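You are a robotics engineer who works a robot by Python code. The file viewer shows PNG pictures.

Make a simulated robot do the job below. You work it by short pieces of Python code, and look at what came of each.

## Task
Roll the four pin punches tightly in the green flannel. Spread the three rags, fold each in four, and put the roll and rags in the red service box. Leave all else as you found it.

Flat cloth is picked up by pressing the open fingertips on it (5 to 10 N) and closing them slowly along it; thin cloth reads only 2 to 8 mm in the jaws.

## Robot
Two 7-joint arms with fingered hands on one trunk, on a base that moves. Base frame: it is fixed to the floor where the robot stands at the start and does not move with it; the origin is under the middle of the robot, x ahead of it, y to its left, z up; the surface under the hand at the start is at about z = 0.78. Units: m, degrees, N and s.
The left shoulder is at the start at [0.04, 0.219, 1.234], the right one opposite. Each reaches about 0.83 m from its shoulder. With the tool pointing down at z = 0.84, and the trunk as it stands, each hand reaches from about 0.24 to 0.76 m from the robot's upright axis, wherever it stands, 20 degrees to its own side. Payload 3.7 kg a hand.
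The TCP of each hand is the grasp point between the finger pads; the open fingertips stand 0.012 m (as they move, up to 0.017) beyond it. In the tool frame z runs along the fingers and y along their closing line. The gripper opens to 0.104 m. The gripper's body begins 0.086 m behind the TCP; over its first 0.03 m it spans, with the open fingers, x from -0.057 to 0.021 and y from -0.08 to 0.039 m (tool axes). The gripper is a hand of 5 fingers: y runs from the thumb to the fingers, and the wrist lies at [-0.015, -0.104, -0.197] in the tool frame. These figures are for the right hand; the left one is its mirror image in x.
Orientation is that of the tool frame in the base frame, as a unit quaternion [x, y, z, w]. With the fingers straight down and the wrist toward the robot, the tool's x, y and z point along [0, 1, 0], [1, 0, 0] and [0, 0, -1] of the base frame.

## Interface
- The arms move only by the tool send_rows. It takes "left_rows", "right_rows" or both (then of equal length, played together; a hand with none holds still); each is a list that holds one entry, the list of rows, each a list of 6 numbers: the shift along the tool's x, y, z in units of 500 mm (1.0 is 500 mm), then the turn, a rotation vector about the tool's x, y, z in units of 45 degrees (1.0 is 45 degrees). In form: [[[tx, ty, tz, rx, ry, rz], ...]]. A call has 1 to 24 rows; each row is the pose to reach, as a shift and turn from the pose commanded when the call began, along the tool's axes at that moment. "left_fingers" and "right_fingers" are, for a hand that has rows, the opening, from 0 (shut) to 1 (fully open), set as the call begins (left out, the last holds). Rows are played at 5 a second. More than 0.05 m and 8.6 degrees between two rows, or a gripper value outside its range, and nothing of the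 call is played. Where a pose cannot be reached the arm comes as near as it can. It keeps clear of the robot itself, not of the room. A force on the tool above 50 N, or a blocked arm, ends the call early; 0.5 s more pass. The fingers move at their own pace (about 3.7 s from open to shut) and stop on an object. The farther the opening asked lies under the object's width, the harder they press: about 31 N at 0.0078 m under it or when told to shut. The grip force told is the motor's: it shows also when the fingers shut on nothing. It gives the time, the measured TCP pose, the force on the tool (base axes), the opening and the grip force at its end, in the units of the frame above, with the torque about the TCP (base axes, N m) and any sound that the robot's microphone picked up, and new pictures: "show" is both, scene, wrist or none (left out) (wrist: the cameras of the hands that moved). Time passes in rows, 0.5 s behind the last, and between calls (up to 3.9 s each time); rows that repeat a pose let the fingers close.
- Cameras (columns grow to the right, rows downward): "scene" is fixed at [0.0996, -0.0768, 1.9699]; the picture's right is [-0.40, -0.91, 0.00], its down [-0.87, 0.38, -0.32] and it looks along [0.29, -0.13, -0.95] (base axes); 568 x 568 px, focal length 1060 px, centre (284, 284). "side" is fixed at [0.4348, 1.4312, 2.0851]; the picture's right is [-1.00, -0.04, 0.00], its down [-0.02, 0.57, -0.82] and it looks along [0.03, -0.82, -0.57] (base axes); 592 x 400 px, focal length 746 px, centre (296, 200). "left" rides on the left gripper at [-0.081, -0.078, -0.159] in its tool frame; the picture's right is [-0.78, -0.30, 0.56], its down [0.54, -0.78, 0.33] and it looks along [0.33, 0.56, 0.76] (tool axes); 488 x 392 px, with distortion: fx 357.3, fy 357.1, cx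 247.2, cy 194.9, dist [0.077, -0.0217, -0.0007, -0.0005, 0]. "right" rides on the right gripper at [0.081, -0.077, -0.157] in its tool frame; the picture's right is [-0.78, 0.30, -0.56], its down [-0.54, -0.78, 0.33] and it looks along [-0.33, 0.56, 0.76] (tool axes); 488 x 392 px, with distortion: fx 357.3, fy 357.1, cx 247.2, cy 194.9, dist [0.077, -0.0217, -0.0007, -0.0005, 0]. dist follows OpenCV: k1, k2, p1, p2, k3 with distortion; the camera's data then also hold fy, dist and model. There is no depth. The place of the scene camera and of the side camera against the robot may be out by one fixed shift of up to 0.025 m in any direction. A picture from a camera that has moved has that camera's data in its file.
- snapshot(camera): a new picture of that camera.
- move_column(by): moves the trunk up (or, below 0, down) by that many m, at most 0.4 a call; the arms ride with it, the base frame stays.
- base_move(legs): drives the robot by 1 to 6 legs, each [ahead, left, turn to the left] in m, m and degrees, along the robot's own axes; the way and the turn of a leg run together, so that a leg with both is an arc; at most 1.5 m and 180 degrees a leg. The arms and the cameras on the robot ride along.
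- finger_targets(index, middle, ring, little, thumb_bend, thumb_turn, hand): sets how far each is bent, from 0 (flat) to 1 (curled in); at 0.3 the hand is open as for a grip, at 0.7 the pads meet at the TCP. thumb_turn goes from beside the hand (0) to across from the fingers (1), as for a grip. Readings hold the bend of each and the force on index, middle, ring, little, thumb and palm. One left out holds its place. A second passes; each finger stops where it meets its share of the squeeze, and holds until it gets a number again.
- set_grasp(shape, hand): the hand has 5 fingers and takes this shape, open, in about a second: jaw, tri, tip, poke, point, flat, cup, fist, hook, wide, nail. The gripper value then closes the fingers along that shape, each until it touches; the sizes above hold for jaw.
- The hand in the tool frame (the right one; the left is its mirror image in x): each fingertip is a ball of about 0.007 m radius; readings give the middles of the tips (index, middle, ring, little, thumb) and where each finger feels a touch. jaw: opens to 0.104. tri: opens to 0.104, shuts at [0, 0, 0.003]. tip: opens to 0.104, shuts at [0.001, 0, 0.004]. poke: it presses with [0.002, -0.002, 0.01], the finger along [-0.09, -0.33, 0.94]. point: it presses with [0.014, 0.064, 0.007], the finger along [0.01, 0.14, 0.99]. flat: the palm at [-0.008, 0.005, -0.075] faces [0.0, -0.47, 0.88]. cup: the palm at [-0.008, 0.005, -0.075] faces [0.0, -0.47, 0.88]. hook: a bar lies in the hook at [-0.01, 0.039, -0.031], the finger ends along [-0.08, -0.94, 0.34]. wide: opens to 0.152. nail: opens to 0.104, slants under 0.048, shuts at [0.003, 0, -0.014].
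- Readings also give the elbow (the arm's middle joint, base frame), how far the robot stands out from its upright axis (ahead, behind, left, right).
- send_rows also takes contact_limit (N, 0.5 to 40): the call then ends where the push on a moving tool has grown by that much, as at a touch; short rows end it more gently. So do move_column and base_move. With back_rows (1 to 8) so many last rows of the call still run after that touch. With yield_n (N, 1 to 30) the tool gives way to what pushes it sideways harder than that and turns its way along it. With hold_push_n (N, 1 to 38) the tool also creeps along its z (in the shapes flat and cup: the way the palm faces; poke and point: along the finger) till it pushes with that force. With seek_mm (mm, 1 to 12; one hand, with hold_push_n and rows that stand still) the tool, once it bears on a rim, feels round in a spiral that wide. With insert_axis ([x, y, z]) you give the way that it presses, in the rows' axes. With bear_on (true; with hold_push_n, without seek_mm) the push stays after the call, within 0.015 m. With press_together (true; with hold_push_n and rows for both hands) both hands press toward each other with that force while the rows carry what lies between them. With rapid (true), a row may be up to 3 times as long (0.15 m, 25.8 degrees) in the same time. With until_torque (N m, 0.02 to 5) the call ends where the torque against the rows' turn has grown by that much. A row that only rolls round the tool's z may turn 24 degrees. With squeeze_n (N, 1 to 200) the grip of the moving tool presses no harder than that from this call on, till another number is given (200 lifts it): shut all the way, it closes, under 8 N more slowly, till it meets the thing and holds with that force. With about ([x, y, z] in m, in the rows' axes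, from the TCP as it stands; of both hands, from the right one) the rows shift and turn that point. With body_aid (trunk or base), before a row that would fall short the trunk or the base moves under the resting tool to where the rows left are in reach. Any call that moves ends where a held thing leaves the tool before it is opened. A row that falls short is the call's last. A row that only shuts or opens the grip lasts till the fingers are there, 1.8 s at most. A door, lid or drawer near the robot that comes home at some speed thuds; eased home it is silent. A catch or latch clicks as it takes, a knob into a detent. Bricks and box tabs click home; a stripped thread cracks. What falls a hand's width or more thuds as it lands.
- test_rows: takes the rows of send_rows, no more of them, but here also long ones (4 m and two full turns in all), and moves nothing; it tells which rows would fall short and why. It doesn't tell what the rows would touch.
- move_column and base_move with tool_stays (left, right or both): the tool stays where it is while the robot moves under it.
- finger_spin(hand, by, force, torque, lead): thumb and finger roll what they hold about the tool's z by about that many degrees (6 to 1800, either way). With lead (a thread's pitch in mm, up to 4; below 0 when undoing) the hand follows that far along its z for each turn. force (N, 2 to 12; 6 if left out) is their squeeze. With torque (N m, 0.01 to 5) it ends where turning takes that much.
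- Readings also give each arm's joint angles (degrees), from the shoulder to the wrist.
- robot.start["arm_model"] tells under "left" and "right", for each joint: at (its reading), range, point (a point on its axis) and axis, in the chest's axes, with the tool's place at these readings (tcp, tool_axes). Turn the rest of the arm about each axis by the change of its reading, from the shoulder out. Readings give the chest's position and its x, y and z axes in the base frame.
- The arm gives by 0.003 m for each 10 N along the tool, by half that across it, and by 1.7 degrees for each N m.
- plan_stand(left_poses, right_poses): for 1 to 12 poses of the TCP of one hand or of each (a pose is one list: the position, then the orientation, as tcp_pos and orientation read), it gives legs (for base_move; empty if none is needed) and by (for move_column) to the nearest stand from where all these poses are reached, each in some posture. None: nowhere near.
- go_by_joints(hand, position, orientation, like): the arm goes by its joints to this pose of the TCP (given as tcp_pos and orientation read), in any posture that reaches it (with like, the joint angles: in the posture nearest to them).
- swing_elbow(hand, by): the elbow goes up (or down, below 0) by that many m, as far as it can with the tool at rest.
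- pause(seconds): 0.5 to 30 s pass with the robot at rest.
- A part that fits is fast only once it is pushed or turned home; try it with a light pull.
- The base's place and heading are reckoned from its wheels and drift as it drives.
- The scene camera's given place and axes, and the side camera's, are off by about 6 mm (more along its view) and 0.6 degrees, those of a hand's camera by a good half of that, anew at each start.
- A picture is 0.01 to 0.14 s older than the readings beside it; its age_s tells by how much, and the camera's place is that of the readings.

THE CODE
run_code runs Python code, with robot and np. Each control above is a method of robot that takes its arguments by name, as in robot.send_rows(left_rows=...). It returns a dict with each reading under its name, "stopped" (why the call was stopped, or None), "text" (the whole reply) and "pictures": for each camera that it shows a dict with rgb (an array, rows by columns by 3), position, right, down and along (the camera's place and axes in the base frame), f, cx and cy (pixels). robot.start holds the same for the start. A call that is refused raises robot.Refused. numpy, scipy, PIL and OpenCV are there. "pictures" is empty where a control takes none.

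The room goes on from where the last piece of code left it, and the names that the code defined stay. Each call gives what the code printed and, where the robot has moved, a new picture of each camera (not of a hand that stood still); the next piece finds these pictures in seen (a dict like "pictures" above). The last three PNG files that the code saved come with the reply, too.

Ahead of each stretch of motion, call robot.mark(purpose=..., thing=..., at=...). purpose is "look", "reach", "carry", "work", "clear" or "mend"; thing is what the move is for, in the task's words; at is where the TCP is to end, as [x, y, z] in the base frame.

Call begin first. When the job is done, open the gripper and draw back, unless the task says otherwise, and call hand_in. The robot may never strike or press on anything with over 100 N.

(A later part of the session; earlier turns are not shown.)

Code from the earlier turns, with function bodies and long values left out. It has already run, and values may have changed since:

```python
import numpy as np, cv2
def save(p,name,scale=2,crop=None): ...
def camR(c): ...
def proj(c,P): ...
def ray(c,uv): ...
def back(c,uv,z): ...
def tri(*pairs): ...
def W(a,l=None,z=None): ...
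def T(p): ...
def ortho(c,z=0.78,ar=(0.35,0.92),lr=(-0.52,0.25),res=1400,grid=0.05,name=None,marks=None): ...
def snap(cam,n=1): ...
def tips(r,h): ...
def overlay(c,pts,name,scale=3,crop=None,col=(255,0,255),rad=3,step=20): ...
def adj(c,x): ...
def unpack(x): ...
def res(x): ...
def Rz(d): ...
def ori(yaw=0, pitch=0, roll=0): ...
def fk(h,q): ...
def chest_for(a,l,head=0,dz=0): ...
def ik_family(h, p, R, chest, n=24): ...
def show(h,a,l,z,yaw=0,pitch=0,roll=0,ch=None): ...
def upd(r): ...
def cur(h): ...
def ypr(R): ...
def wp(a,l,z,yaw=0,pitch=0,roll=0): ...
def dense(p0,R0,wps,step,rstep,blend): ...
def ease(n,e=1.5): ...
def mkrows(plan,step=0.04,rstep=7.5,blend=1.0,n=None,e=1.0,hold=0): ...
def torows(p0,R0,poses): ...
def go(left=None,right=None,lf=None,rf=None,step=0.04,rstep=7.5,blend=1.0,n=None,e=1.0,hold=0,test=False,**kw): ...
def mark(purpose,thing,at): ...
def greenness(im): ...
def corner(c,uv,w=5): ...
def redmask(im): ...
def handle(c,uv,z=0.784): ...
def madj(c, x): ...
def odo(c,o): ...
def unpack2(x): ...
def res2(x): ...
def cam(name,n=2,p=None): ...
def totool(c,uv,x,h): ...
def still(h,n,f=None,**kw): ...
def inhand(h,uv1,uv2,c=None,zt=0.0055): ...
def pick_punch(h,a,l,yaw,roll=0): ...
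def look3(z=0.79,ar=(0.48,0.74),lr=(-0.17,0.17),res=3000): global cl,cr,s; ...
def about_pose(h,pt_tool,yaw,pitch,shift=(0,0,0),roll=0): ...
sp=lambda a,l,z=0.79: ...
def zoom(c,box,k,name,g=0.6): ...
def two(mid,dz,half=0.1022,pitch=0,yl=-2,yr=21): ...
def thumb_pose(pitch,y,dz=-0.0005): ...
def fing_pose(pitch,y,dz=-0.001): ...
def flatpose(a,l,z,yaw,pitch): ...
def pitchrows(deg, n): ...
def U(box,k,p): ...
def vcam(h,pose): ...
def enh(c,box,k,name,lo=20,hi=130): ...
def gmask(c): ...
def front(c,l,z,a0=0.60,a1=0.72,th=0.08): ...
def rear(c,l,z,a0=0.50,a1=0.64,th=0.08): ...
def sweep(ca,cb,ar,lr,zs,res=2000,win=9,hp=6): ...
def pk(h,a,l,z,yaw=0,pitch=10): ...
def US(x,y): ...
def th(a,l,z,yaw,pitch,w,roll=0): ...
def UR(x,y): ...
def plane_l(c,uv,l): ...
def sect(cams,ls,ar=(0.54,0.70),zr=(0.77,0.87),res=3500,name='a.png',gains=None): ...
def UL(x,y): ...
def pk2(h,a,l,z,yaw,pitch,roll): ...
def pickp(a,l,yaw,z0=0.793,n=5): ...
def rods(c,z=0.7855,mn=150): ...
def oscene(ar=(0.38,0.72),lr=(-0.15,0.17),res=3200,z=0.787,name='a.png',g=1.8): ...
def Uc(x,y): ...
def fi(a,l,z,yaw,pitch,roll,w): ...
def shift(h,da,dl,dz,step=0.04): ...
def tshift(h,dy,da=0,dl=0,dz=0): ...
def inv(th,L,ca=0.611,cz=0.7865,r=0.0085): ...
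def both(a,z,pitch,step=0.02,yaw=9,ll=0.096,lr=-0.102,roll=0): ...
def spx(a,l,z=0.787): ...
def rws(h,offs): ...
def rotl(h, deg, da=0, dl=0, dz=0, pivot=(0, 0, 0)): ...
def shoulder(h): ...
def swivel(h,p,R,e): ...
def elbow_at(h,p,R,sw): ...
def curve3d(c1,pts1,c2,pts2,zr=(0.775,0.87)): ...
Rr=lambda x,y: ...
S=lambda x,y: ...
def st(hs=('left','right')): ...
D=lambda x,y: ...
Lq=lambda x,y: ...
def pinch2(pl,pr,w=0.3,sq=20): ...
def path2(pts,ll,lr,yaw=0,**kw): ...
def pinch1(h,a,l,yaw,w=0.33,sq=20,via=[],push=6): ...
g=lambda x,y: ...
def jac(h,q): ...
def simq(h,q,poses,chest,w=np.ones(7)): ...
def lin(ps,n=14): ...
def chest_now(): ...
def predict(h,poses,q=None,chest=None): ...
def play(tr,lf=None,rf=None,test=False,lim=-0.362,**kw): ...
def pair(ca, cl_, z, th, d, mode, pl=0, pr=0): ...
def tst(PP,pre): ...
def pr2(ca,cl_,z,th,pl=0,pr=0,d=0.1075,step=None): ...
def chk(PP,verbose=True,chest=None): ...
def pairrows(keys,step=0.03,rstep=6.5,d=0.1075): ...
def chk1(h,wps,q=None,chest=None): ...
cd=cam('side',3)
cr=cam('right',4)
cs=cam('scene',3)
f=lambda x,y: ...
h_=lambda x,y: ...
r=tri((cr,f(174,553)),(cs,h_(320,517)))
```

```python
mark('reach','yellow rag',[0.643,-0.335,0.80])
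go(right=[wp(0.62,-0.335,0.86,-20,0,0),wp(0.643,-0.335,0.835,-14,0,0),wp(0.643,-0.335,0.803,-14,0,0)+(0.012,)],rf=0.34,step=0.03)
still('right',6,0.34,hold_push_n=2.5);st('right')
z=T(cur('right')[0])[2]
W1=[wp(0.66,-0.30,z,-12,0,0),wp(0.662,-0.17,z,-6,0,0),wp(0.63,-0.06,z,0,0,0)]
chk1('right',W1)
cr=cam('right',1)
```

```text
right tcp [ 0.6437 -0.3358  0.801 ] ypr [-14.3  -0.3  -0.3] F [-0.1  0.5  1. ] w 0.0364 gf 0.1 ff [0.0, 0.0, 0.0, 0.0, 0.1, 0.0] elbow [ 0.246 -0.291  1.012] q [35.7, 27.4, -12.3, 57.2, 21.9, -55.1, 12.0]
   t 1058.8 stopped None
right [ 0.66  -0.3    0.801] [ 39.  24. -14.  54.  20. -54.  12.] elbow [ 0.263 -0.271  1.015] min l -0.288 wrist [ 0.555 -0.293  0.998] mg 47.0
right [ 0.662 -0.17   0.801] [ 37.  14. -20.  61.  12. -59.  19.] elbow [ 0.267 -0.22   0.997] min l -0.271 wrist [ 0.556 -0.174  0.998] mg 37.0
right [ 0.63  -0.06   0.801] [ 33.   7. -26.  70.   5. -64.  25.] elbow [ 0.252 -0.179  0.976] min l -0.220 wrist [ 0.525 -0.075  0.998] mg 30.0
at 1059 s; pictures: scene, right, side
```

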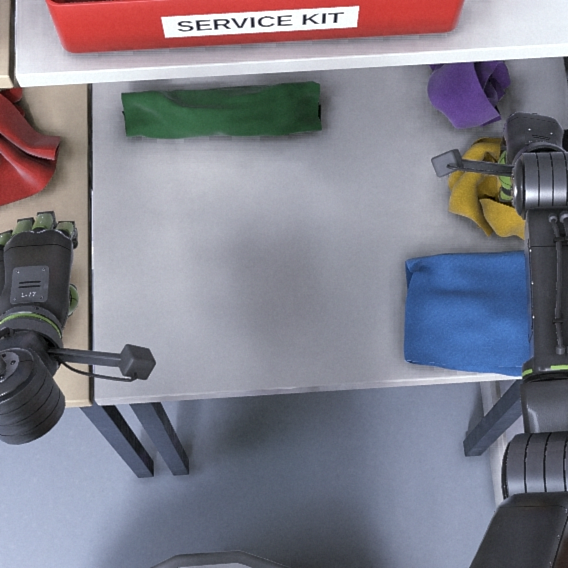

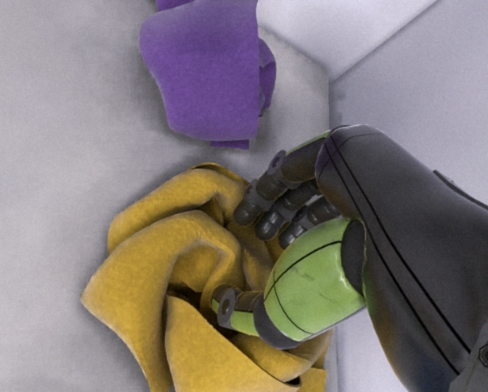

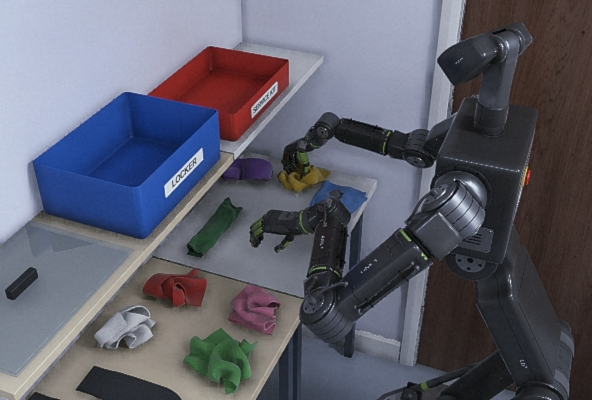

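```python
mark('work','yellow rag',[0.63,-0.05,0.796])
z=0.795
go(right=[wp(0.648,-0.335,z,-14,0,0)+(0.008,),wp(0.66,-0.30,z,-12,0,0),wp(0.662,-0.15,z,-6,0,0),wp(0.635,-0.04,z,0,0,0)],rf=0.34,step=0.025);st('right')
cr=cam('right',2);cs=cam('scene',2)
```

```text
right tcp [ 0.6347 -0.0401  0.7943] ypr [-0.2  0.2  0.3] F [0.1 0.4 1. ] w 0.0299 gf 1.8 ff [0.0, 0.1, 0.0, 0.0, 0.0, 0.1] elbow [ 0.259 -0.174  0.981] q [35.0, 6.6, -30.1, 67.5, 4.7, -62.4, 29.1]
   t 1062.8 stopped None
at 1063 s; pictures: scene, right, side
```

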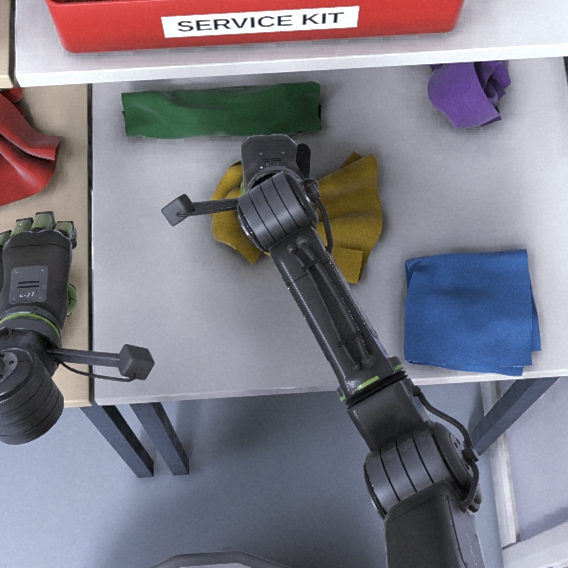

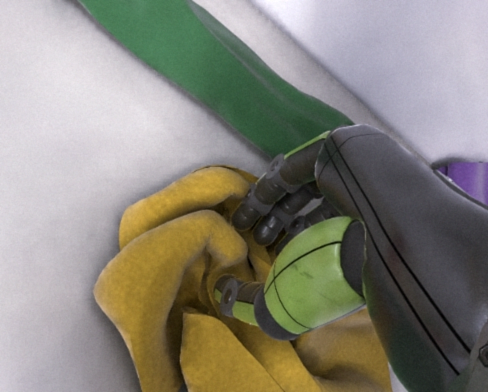

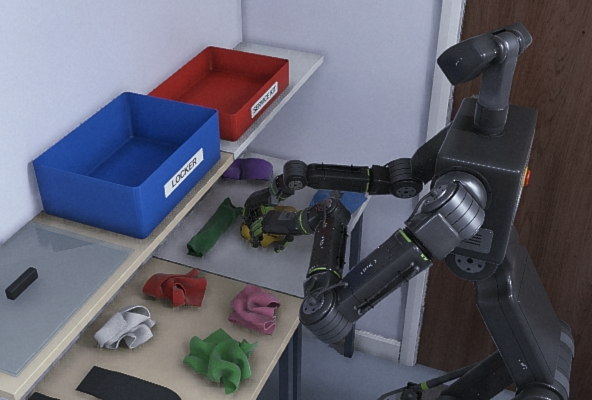

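```python
mark('reach','yellow rag',[0.56,-0.21,0.87])
go(right=[wp(0.635,-0.04,0.85,0,0,0)+(0.022,),wp(0.60,-0.12,0.875,0,0,0),wp(0.56,-0.215,0.875,0,0,0)],rf=0.3,step=0.035);st('right')
cr=cam('right',4);cs=cam('scene',4)
enh(cr,(0,60,300,392),3,'a.png',0,255)
enh(cs,(200,130,400,310),5,'b.png',0,190)
```

```text
right tcp [ 0.5602 -0.214   0.8766] ypr [ 0.2  0.1 -0.3] F [-0.4  0.4  0.7] w 0.0317 gf 0.1 ff [0.0, 0.0, 0.0, 0.1, 0.0, 0.0] elbow [ 0.187 -0.321  0.993] q [23.2, 33.9, -18.1, 98.9, 26.6, -74.6, 21.1]
   t 1066.2 stopped None
at 1066 s; pictures: scene, right, side, a.png, b.png
```

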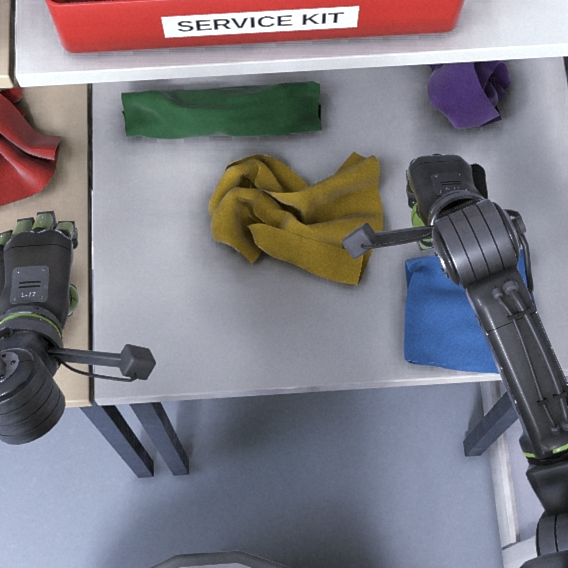

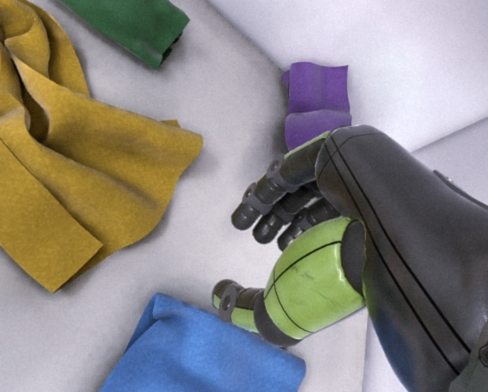

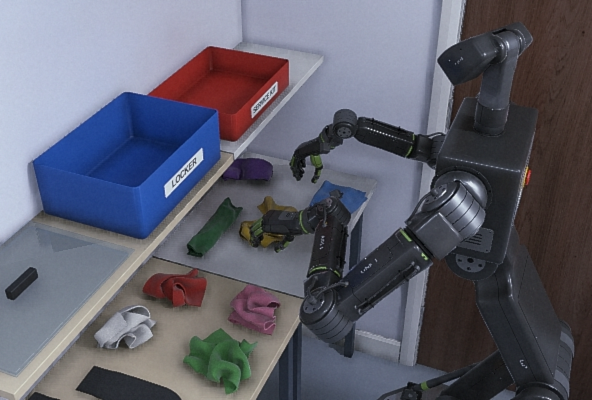

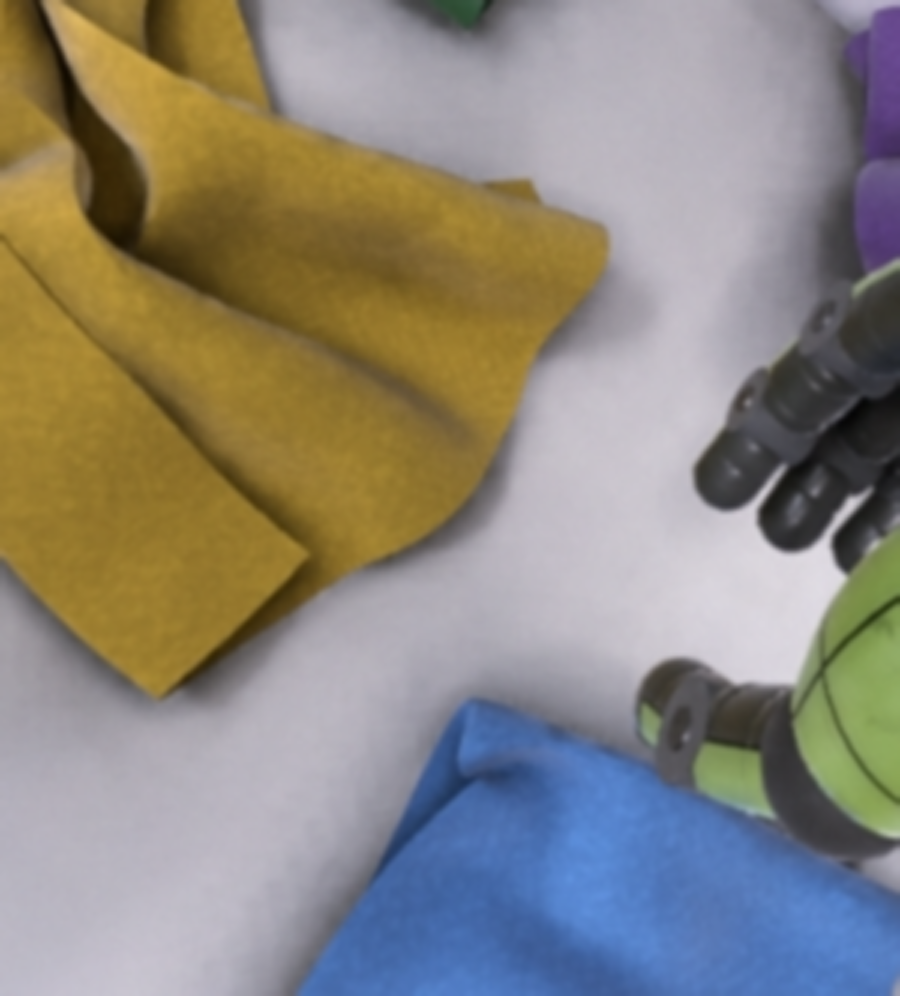

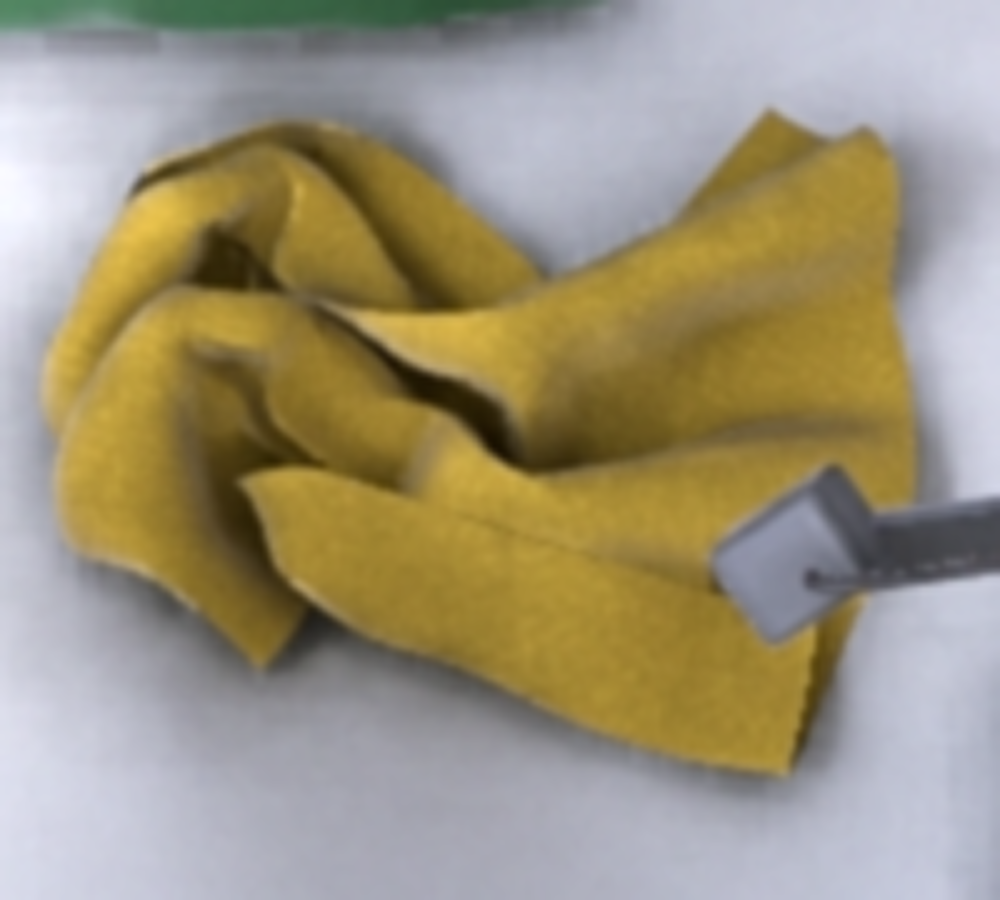

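```python
f=lambda x,y:(x/3,60+y/3);h_=lambda x,y:(200+x/5,130+y/5)
print('fold end',T(tri((cr,f(160,697)),(cs,h_(788,773)))[0]).round(3))
print('B',T(tri((cr,f(530,180)),(cs,h_(770,108)))[0]).round(3))
for z in (0.785,0.79): print('A',T(back(cr,f(308,553),z)).round(3),T(back(cr,f(5,237),z)).round(3),T(back(cs,h_(715,590),z)).round(3),T(back(cs,h_(500,527),z)).round(3))
print(curve3d(cr,[f(150,395),f(80,318),f(5,237)],cs,[h_(815,615),h_(715,590),h_(500,527),h_(400,492)],(0.775,0.82)).round(3))
print('C',T(back(cs,h_(262,668),0.781)).round(3),T(back(cs,h_(305,610),0.781)).round(3),T(back(cs,h_(170,585),0.79)).round(3),T(back(cs,h_(75,550),0.79)).round(3))
oscene((0.48,0.74),(-0.22,0.05),3600,0.785,'b.png',1.5)
```

```text
fold end [ 0.521 -0.151  0.782]
B [ 0.695 -0.161  0.776]
A [ 0.56  -0.16   0.785] [ 0.59  -0.074  0.785] [ 0.566 -0.138  0.785] [ 0.586 -0.088  0.785]
A [ 0.558 -0.159  0.79 ] [ 0.588 -0.075  0.79 ] [ 0.565 -0.137  0.79 ] [ 0.584 -0.088  0.79 ]
[[ 0.565 -0.116  0.809  0.029]
 [ 0.573 -0.098  0.808  0.021]
 [ 0.576 -0.081  0.817  0.015]]
C [ 0.555 -0.03   0.781] [ 0.569 -0.041  0.781] [ 0.574 -0.009  0.79 ] [0.584 0.013 0.79 ]
at 1066 s; pictures: b.png
```

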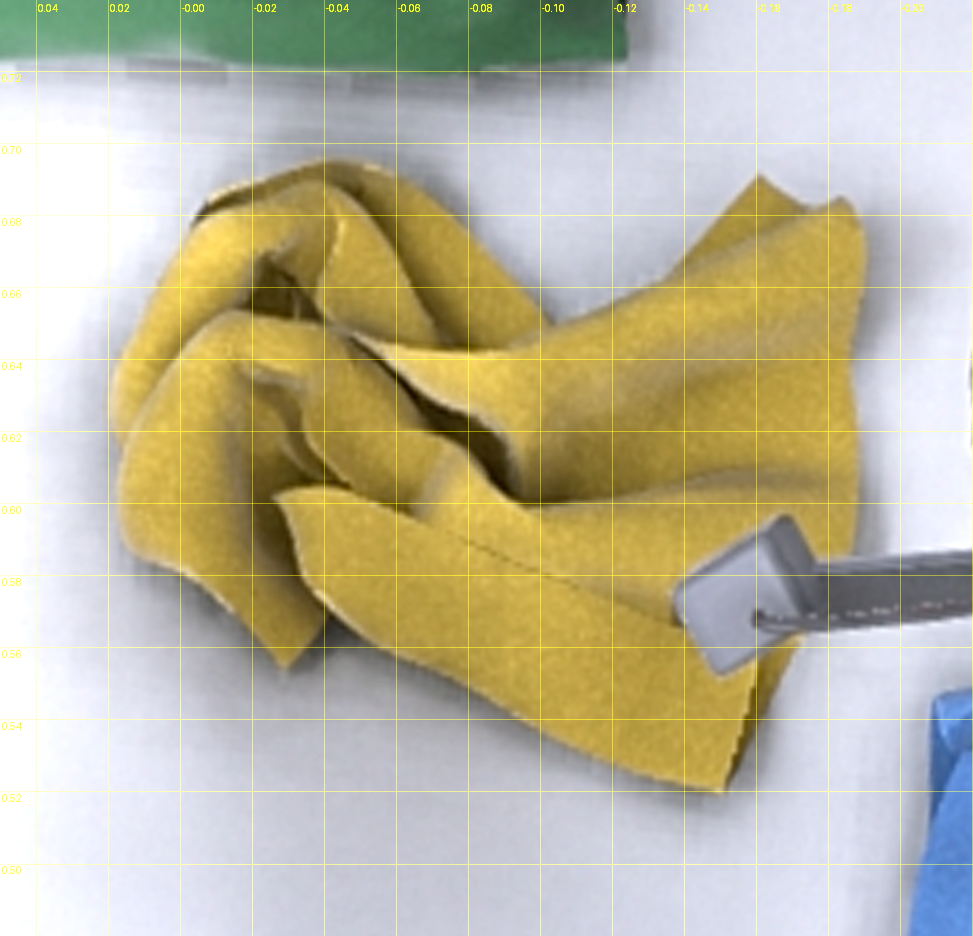

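```python
mark('reach','yellow rag',[0.550,-0.128,0.79])
chk1('right',[wp(0.553,-0.15,0.86,50,0,0),wp(0.55,-0.128,0.827,71,0,0),wp(0.55,-0.128,0.79,71,0,0),wp(0.535,-0.16,0.87,30,0,0)])
pinch1('right',0.550,-0.128,71,0.26,via=[wp(0.553,-0.15,0.86,50,0,0)])
mark('work','yellow rag',[0.535,-0.16,0.875])
go(right=[wp(0.549,-0.129,0.83,70,0,0)+(0.016,),wp(0.535,-0.16,0.875,35,0,0)],step=0.025);st('right')
cr=cam('right',2);cs=cam('scene',3)
enh(cs,(200,130,400,330),5,'b.png',0,190)
```

```text
right [ 0.553 -0.15   0.86 ] [ 32.  36. -27.  85.  63. -69. -32.] elbow [ 0.219 -0.324  1.017] min l -0.331 wrist [ 0.497 -0.24   1.057] mg 41.0
right [ 0.55  -0.128  0.827] [ 37.  31. -31.  72.  73. -73. -58.] elbow [ 0.245 -0.301  1.019] min l -0.324 wrist [ 0.53  -0.232  1.024] mg 42.0
right [ 0.55  -0.128  0.79 ] [ 36.  29. -32.  66.  72. -70. -63.] elbow [ 0.243 -0.29   1.011] min l -0.301 wrist [ 0.53  -0.232  0.987] mg 42.0
right [ 0.535 -0.16   0.87 ] [ 24.  38. -24.  99.  48. -68.  -5.] elbow [ 0.187 -0.336  1.006] min l -0.336 wrist [ 0.452 -0.225  1.067] mg 45.0
right tcp [ 0.5501 -0.1285  0.7895] ypr [71.  -0.1  0.2] F [-1.   0.2  5.6] w 0.0255 gf 0.1 ff [0.0, 0.0, 0.1, 0.0, 0.1, 0.1] elbow [ 0.242 -0.291  1.01 ] q [35.4, 28.7, -31.7, 66.6, 72.1, -69.9, -63.0]
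   t 1071.4 stopped None
right tcp [ 0.551  -0.1286  0.7903] ypr [71.  -0.   0.1] F [-0.2 -0.5  6.7] w 0.0 gf 20.3 ff [0.0, 0.1, 0.0, 0.0, 0.0, 0.0] elbow [ 0.243 -0.291  1.01 ] q [35.5, 28.7, -31.7, 66.7, 72.0, -69.9, -63.0]
   t 1074.8 stopped None
right tcp [ 0.534  -0.1595  0.872 ] ypr [35.1 -0.1  0.1] F [-0.2  0.5  0.4] w 0.0 gf 19.8 ff [0.0, 0.0, 0.0, 0.0, 0.0, 0.0] elbow [ 0.19  -0.339  1.009] q [25.1, 38.4, -23.7, 97.9, 51.7, -68.4, -10.5]
   t 1077.5 stopped None
at 1077 s; pictures: scene, right, side, b.png
```

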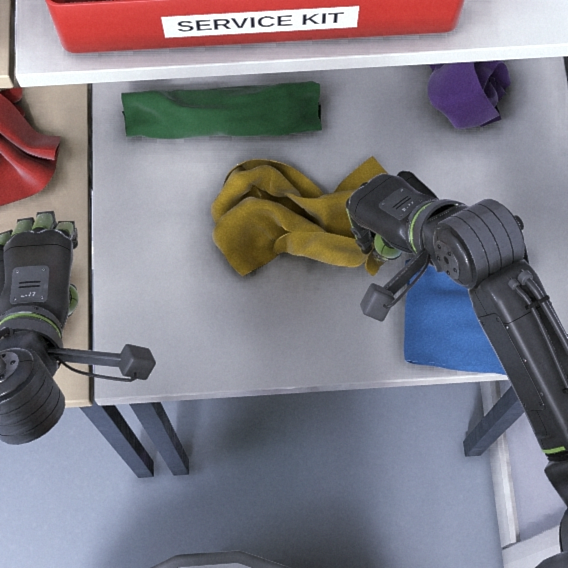

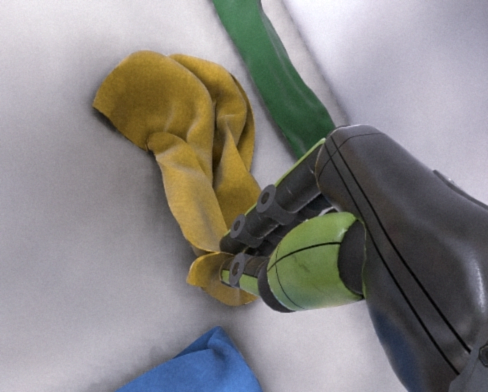

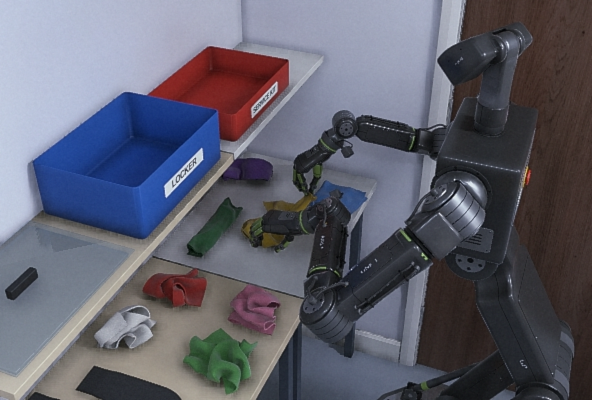

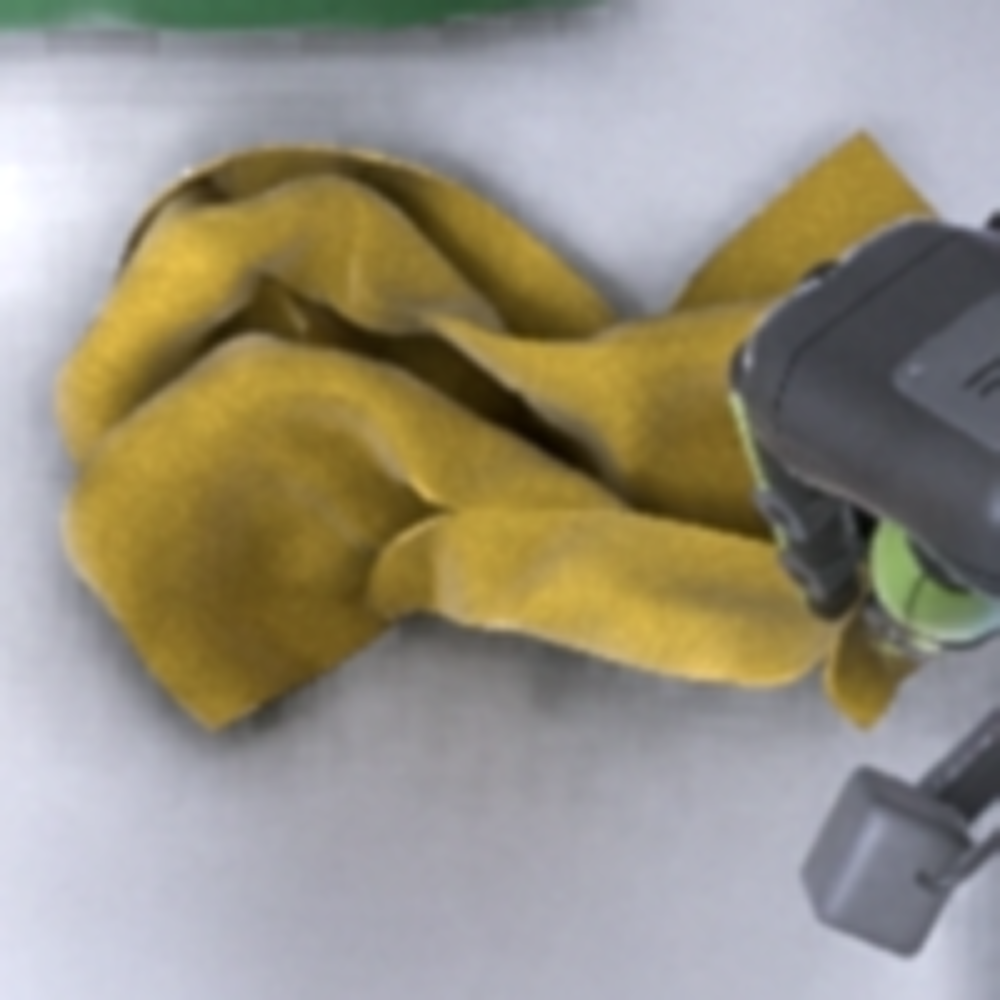

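```python
C=T(back(cs,h_(218,730),0.781));e1=T(back(cs,h_(395,628),0.783))-C;e2=T(back(cs,h_(120,620),0.785))-C
print(C.round(3),np.degrees(np.arctan2(e1[1],e1[0])),np.degrees(np.arctan2(e2[1],e2[0])))
u1=e1[:2]/np.linalg.norm(e1[:2]);u2=e2[:2]/np.linalg.norm(e2[:2])
P=C[:2]+0.015*u1+0.027*u2;print(P)
chk1('left',[wp(0.55,0.06,0.87,15,4,0),wp(P[0],P[1],0.83,28,0,0),wp(P[0],P[1],0.79,28,0,0)])
print(robot.test_rows(left_rows=[torows(*cur('left'),[wp(0.55,0.06,0.87,15,4,0),wp(P[0],P[1],0.83,28,0,0),wp(P[0],P[1],0.79,28,0,0)])])['text'][:300])
```

```text
[ 0.54  -0.019  0.781] -62.87041841781333 38.0642822906592
[ 0.5685 -0.0153]
left [0.55 0.06 0.87] [ 48.   6. -68.  84.   6. -91.  77.] elbow [0.3   0.304 1.026] min l 0.304 wrist [0.432 0.044 1.06 ] mg 24.0
left [ 0.569 -0.015  0.83 ] [ 52. -16. -66.  49.   3. -86.  87.] elbow [0.299 0.187 1.051] min l 0.187 wrist [ 0.469 -0.051  1.027] mg 7.0
left [ 0.569 -0.015  0.79 ] [ 50. -18. -67.  40.   2. -78.  89.] elbow [0.291 0.174 1.047] min l 0.174 wrist [ 0.469 -0.051  0.987] mg 5.0
every row is in reach
left fingertips at the last pose, as now bent (base frame): [[0.553, -0.213, 0.785], [0.551, -0.197, 0.785], [0.549, -0.18, 0.788], [0.549, -0.166, 0.801], [0.504, -0.214, 0.786]]
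at 1077 s; pictures: scene, side
```

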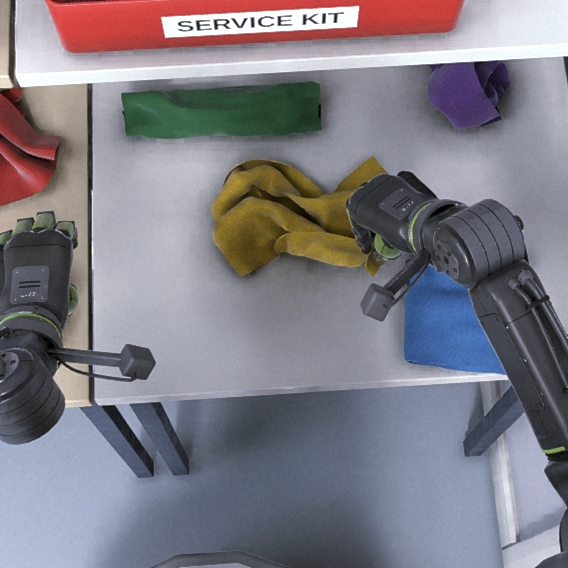

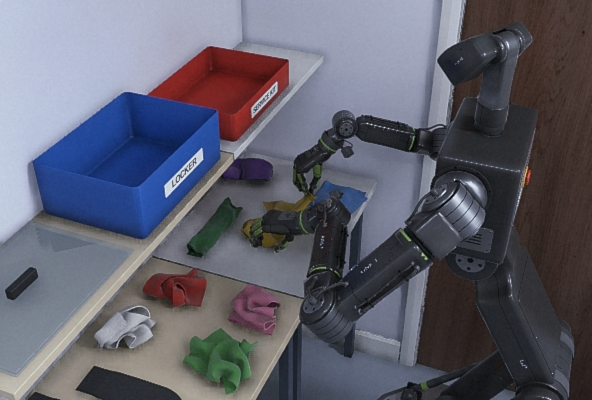

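```python
mark('reach','yellow rag',[0.569,-0.019,0.794])
pinch1('left',0.569,-0.019,4,0.27,via=[wp(0.55,0.05,0.87,2,4,0)])
mark('work','yellow rag',[0.485,0.085,1.05])
L=[wp(0.565,-0.012,0.85,2,0,0),wp(0.54,0.03,0.95,0,18,0),wp(0.50,0.065,1.02,0,38,0),wp(0.485,0.07,1.05,0,48,0)]
R=[wp(0.535,-0.16,0.885,28,0,0),wp(0.53,-0.16,0.95,14,18,0),wp(0.50,-0.145,1.02,3,38,0),wp(0.485,-0.14,1.05,0,48,0)]
tr=mkrows({'left':L,'right':R},0.03,6)
print(np.array([np.linalg.norm(a[0]-b[0]) for a,b in zip(tr['left'],tr['right'])]).round(3))
play(tr,test=True)
```

```text
left tcp [ 0.5697 -0.018   0.7954] ypr [3.9 0.4 0.4] F [-0.5  0.1  5.3] w 0.0276 gf 0.1 ff [0.1, 0.0, 0.1, 0.0, 0.0, 0.0] elbow [0.318 0.239 1.055] q [55.4, -5.8, -82.9, 57.3, 18.1, -68.6, 77.5]
   t 1081.7 stopped None
left tcp [ 0.5693 -0.0184  0.7953] ypr [3.8 0.2 0.3] F [-0.4 -0.5  5.3] w 0.0 gf 20.0 ff [0.1, 0.0, 0.0, 0.1, 0.0, 0.1] elbow [0.318 0.239 1.055] q [55.4, -5.9, -82.8, 57.3, 18.2, -68.5, 77.3]
   t 1085.2 stopped None
[0.162 0.16  0.163 0.17  0.178 0.186 0.193 0.199 0.205 0.209 0.21  0.21 ]
left elbow l min 0.243 max 0.371 zmax 1.101 wrist l min -0.009 q end [  65.   18.  -96.  125.  -22. -107.   89.] margin [105.  18.  51.  19. 142.   8.  83.]
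right elbow l min -0.344 max -0.266 zmax 1.008 wrist l min -0.228 q end [ -5.  22.  -9. 141. -12. -52.  30.] margin [ 61.  45. 123.   3. 115.  46. 142.]
['every row is in reach', 'left fingertips at the last pose, as now bent (base frame): [[0.484, -0.11, 1.048], [0.487, -0.093, 1.047], [0.488, -0.076, 1.046], [0.487, -0.059, 1.057], [0.477, -0.101, 1.04]]', 'right fingertips at the last pose, as now bent (base frame): [[0.414, -0.296, 1.05], [0.409, -0.312, 1.05], [0.397, -0.326, 1.05], [0.384, -0.336, 1.06], [0.403, -0.299, 1.041]]']
at 1085 s; pictures: scene, left, side
```

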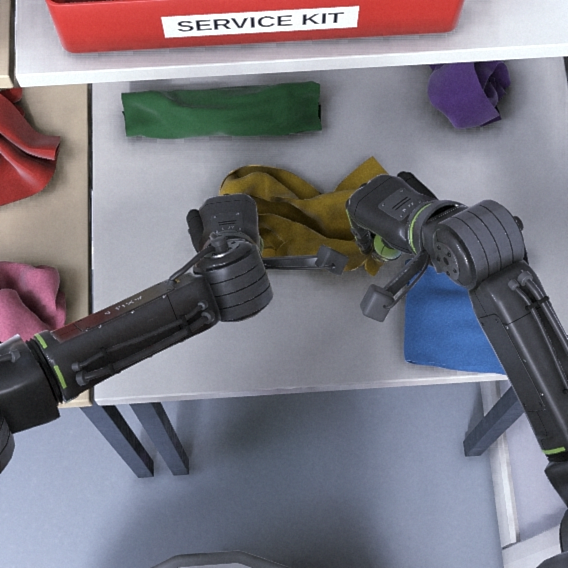

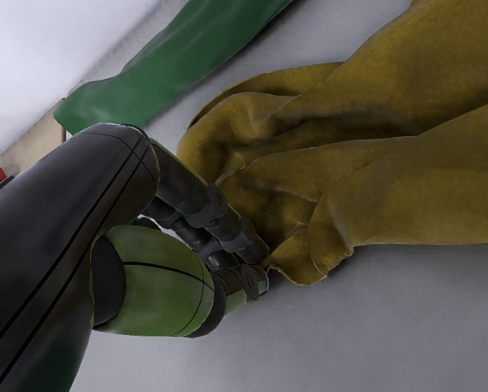

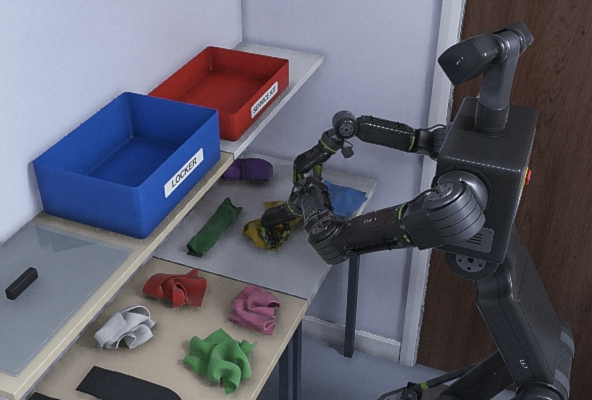

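```python
L=[wp(0.562,0.008,0.85,0,0,0),wp(0.54,0.04,0.95,-4,18,0),wp(0.50,0.062,1.02,-2,38,0),wp(0.485,0.067,1.05,0,48,0)]
R=[wp(0.535,-0.162,0.885,30,0,0),wp(0.53,-0.16,0.95,16,18,0),wp(0.50,-0.145,1.02,4,38,0),wp(0.485,-0.14,1.05,0,48,0)]
tr=mkrows({'left':L,'right':R},0.028,6)
cm=lambda h,x:x[0]+x[1]@np.array([-0.081 if h=='left' else 0.081,-0.078,-0.158])
print(np.array([np.linalg.norm(cm('left',a)-cm('right',b)) for a,b in zip(tr['left'],tr['right'])]).round(3))
play(tr);st()
```

```text
[0.106 0.101 0.097 0.092 0.087 0.085 0.082 0.077 0.07  0.064 0.057 0.049 0.045]
left tcp [0.4844 0.0676 1.0473] ypr [ 0.5 47.8 -0.6] F [ 0.6 -2.2 -0.1] w 0.0 gf 20.3 ff [0.1, 0.1, 0.0, 0.1, 0.0, 0.0] elbow [0.335 0.368 1.098] q [65.0, 17.6, -96.0, 124.8, -22.8, -107.3, 89.1]
right tcp [ 0.4844 -0.1394  1.0502] ypr [-0.3 47.9 -0. ] F [-0.2  2.7  0.3] w 0.0 gf 20.3 ff [0.1, 0.0, 0.1, 0.0, 0.1, 0.1] elbow [ 0.055 -0.255  0.931] q [-5.6, 19.8, -8.2, 141.8, -11.9, -52.2, 27.1]
   t 1088.3 stopped None
at 1088 s; pictures: scene, right, left, side
```

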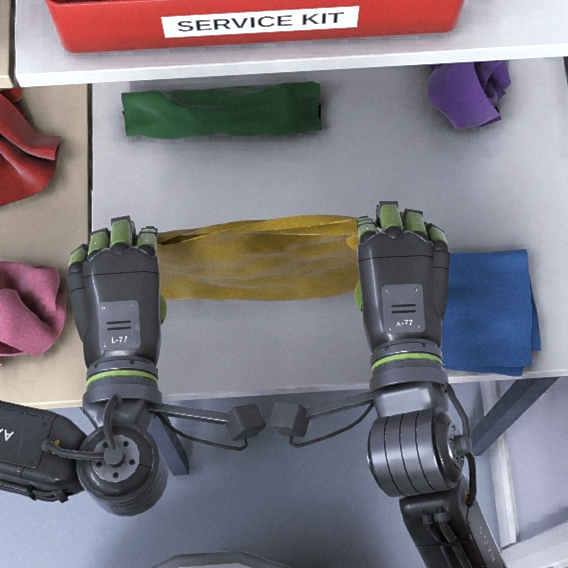

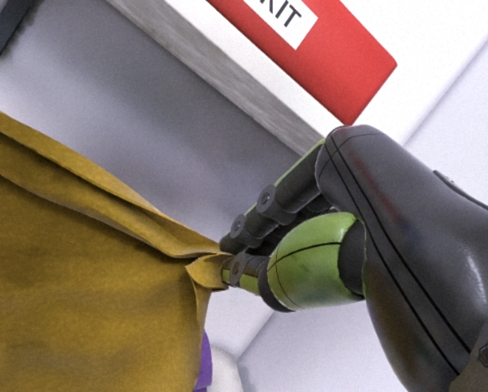

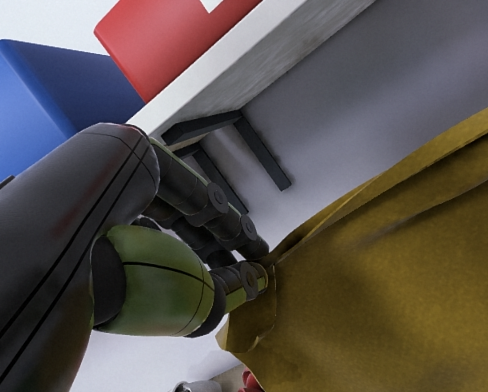

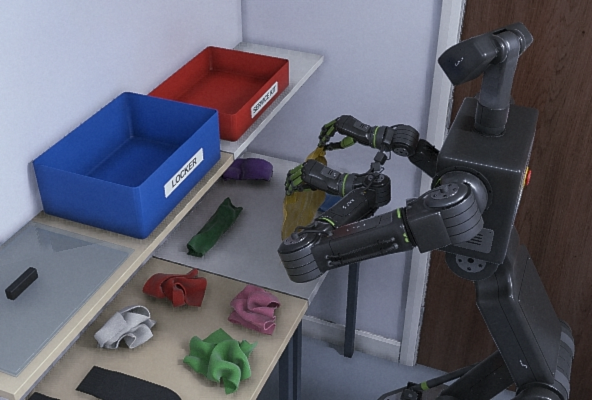

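```python
cs=cam('scene',3);cr=cam('right',3);cl=cam('left',3);cd=cam('side',2)
enh(cs,(130,190,390,330),4,'a.png',0,190)
enh(cr,(0,100,300,392),3.2,'b.png',0,220)
enh(cl,(200,90,488,392),3.2,'c.png',0,170)
```

```text
at 1090 s; pictures: a.png, b.png, c.png
```

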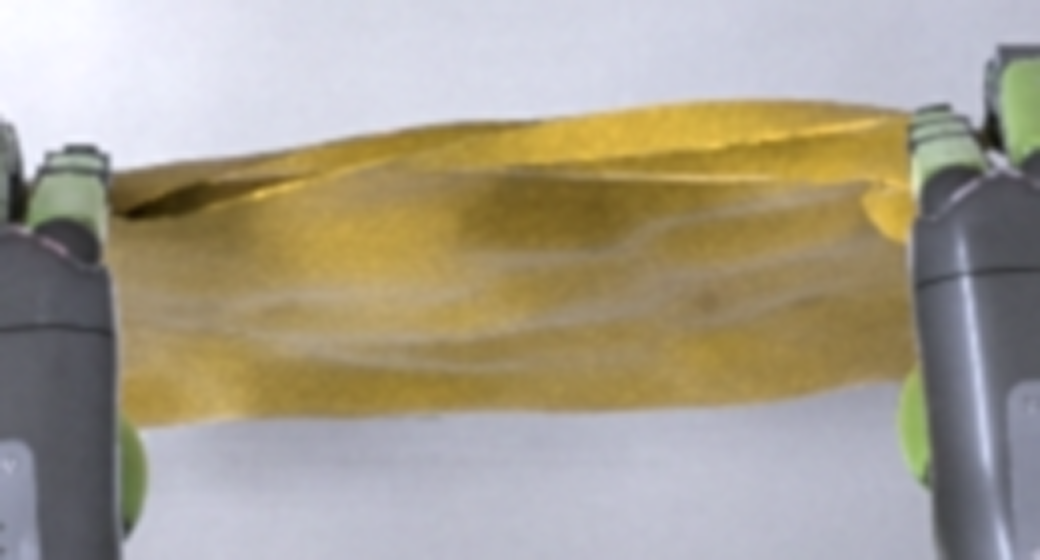

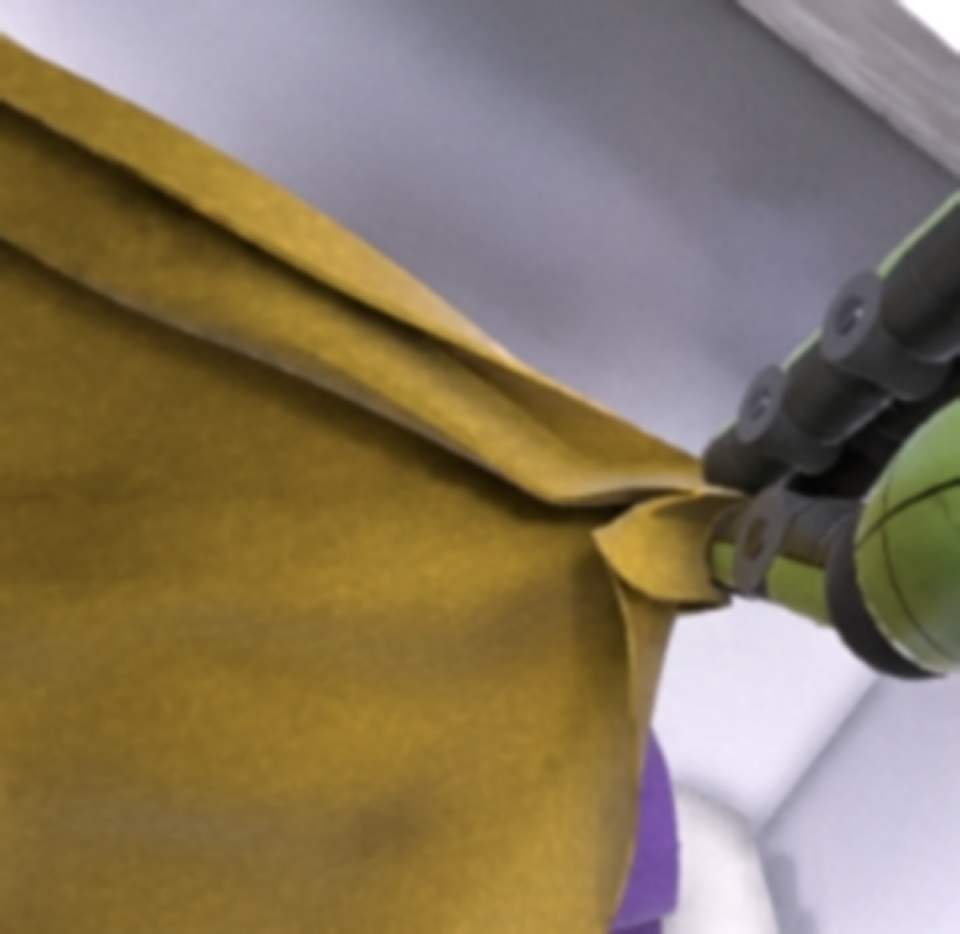

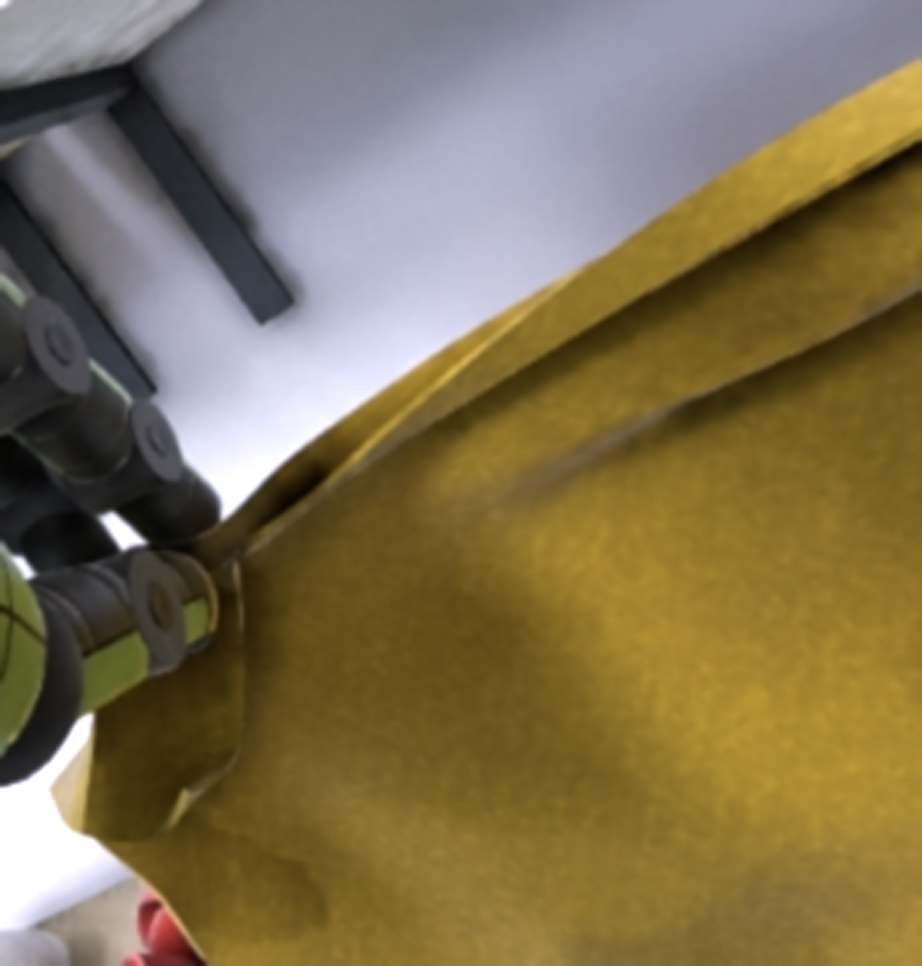

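```python
mark('work','yellow rag',[0.64,0.085,0.805])
upd(robot.base_move(legs=[[-0.105,0,0]]))
ll,lr=0.086,-0.119
path2([(0.366,0.95,36),(0.366,0.83,24)],ll,lr,step=0.035);st()
cs=cam('scene',1);enh(cs,(80,280,440,568),2.5,'a.png',0,200)
path2([(0.42,0.806,20),(0.49,0.803,14)],ll,lr,step=0.025)
upd(robot.base_move(legs=[[0.105,0,0]]));st()
path2([(0.64,0.80,4)],ll,lr,step=0.025);st()
cs=cam('scene',2)
oscene((0.36,0.76),(-0.25,0.17),2200,0.782,'b.png',1.5)
```

```text
left tcp [0.3666 0.0844 0.8345] ypr [-0.1 23.9 -0.3] F [ 0.3 -1.4 -0.1] w 0.0 gf 20.2 ff [0.0, 0.1, 0.0, 0.1, 0.1, 0.0] elbow [0.185 0.387 1.038] q [51.0, 21.4, -99.9, 106.9, -13.7, -86.5, 99.9]
right tcp [ 0.3662 -0.1201  0.8306] ypr [ 0.2 24.2  0.1] F [-0.3  1.4  0.3] w 0.0 gf 19.8 ff [0.0, 0.1, 0.0, 0.0, 0.0, 0.0] elbow [-0.085 -0.232  0.926] q [-12.0, 15.6, -13.7, 118.0, -13.0, -45.2, 28.4]
   t 1094.8 stopped None
left tcp [0.5925 0.0882 0.8086] ypr [ 0.3 14.   0.2] F [ 0.3 -2.1  0.4] w 0.0 gf 19.8 ff [0.0, 0.0, 0.1, 0.1, 0.0, 0.0] elbow [0.32  0.355 1.067] q [58.6, 15.0, -93.3, 78.9, 7.4, -63.2, 89.5]
right tcp [ 0.5933 -0.1167  0.8023] ypr [-0.2 13.9  0. ] F [-0.1  1.8  0.6] w 0.0 gf 19.4 ff [0.0, 0.1, 0.1, 0.0, 0.0, 0.0] elbow [ 0.162 -0.214  0.936] q [15.2, 13.1, -17.2, 89.8, -0.7, -52.3, 22.6]
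   t 1099.3 stopped None
left tcp [0.6402 0.0856 0.8061] ypr [ 0.   4.1 -0.1] F [-0.  -1.7  0.6] w 0.0 gf 19.8 ff [0.0, 0.0, 0.0, 0.0, 0.0, 0.1] elbow [0.338 0.315 1.086] q [63.0, 7.6, -89.5, 58.7, 27.3, -54.0, 72.3]
right tcp [ 0.6395 -0.1195  0.8003] ypr [-0.2  4.   0.1] F [-0.4  1.7  0.4] w 0.0 gf 19.7 ff [0.0, 0.0, 0.1, 0.0, 0.0, 0.0] elbow [ 0.236 -0.207  0.97 ] q [30.2, 12.2, -20.2, 72.5, 8.2, -58.4, 18.9]
   t 1100.7 stopped None
at 1101 s; pictures: scene, right, left, side, a.png, b.png
```

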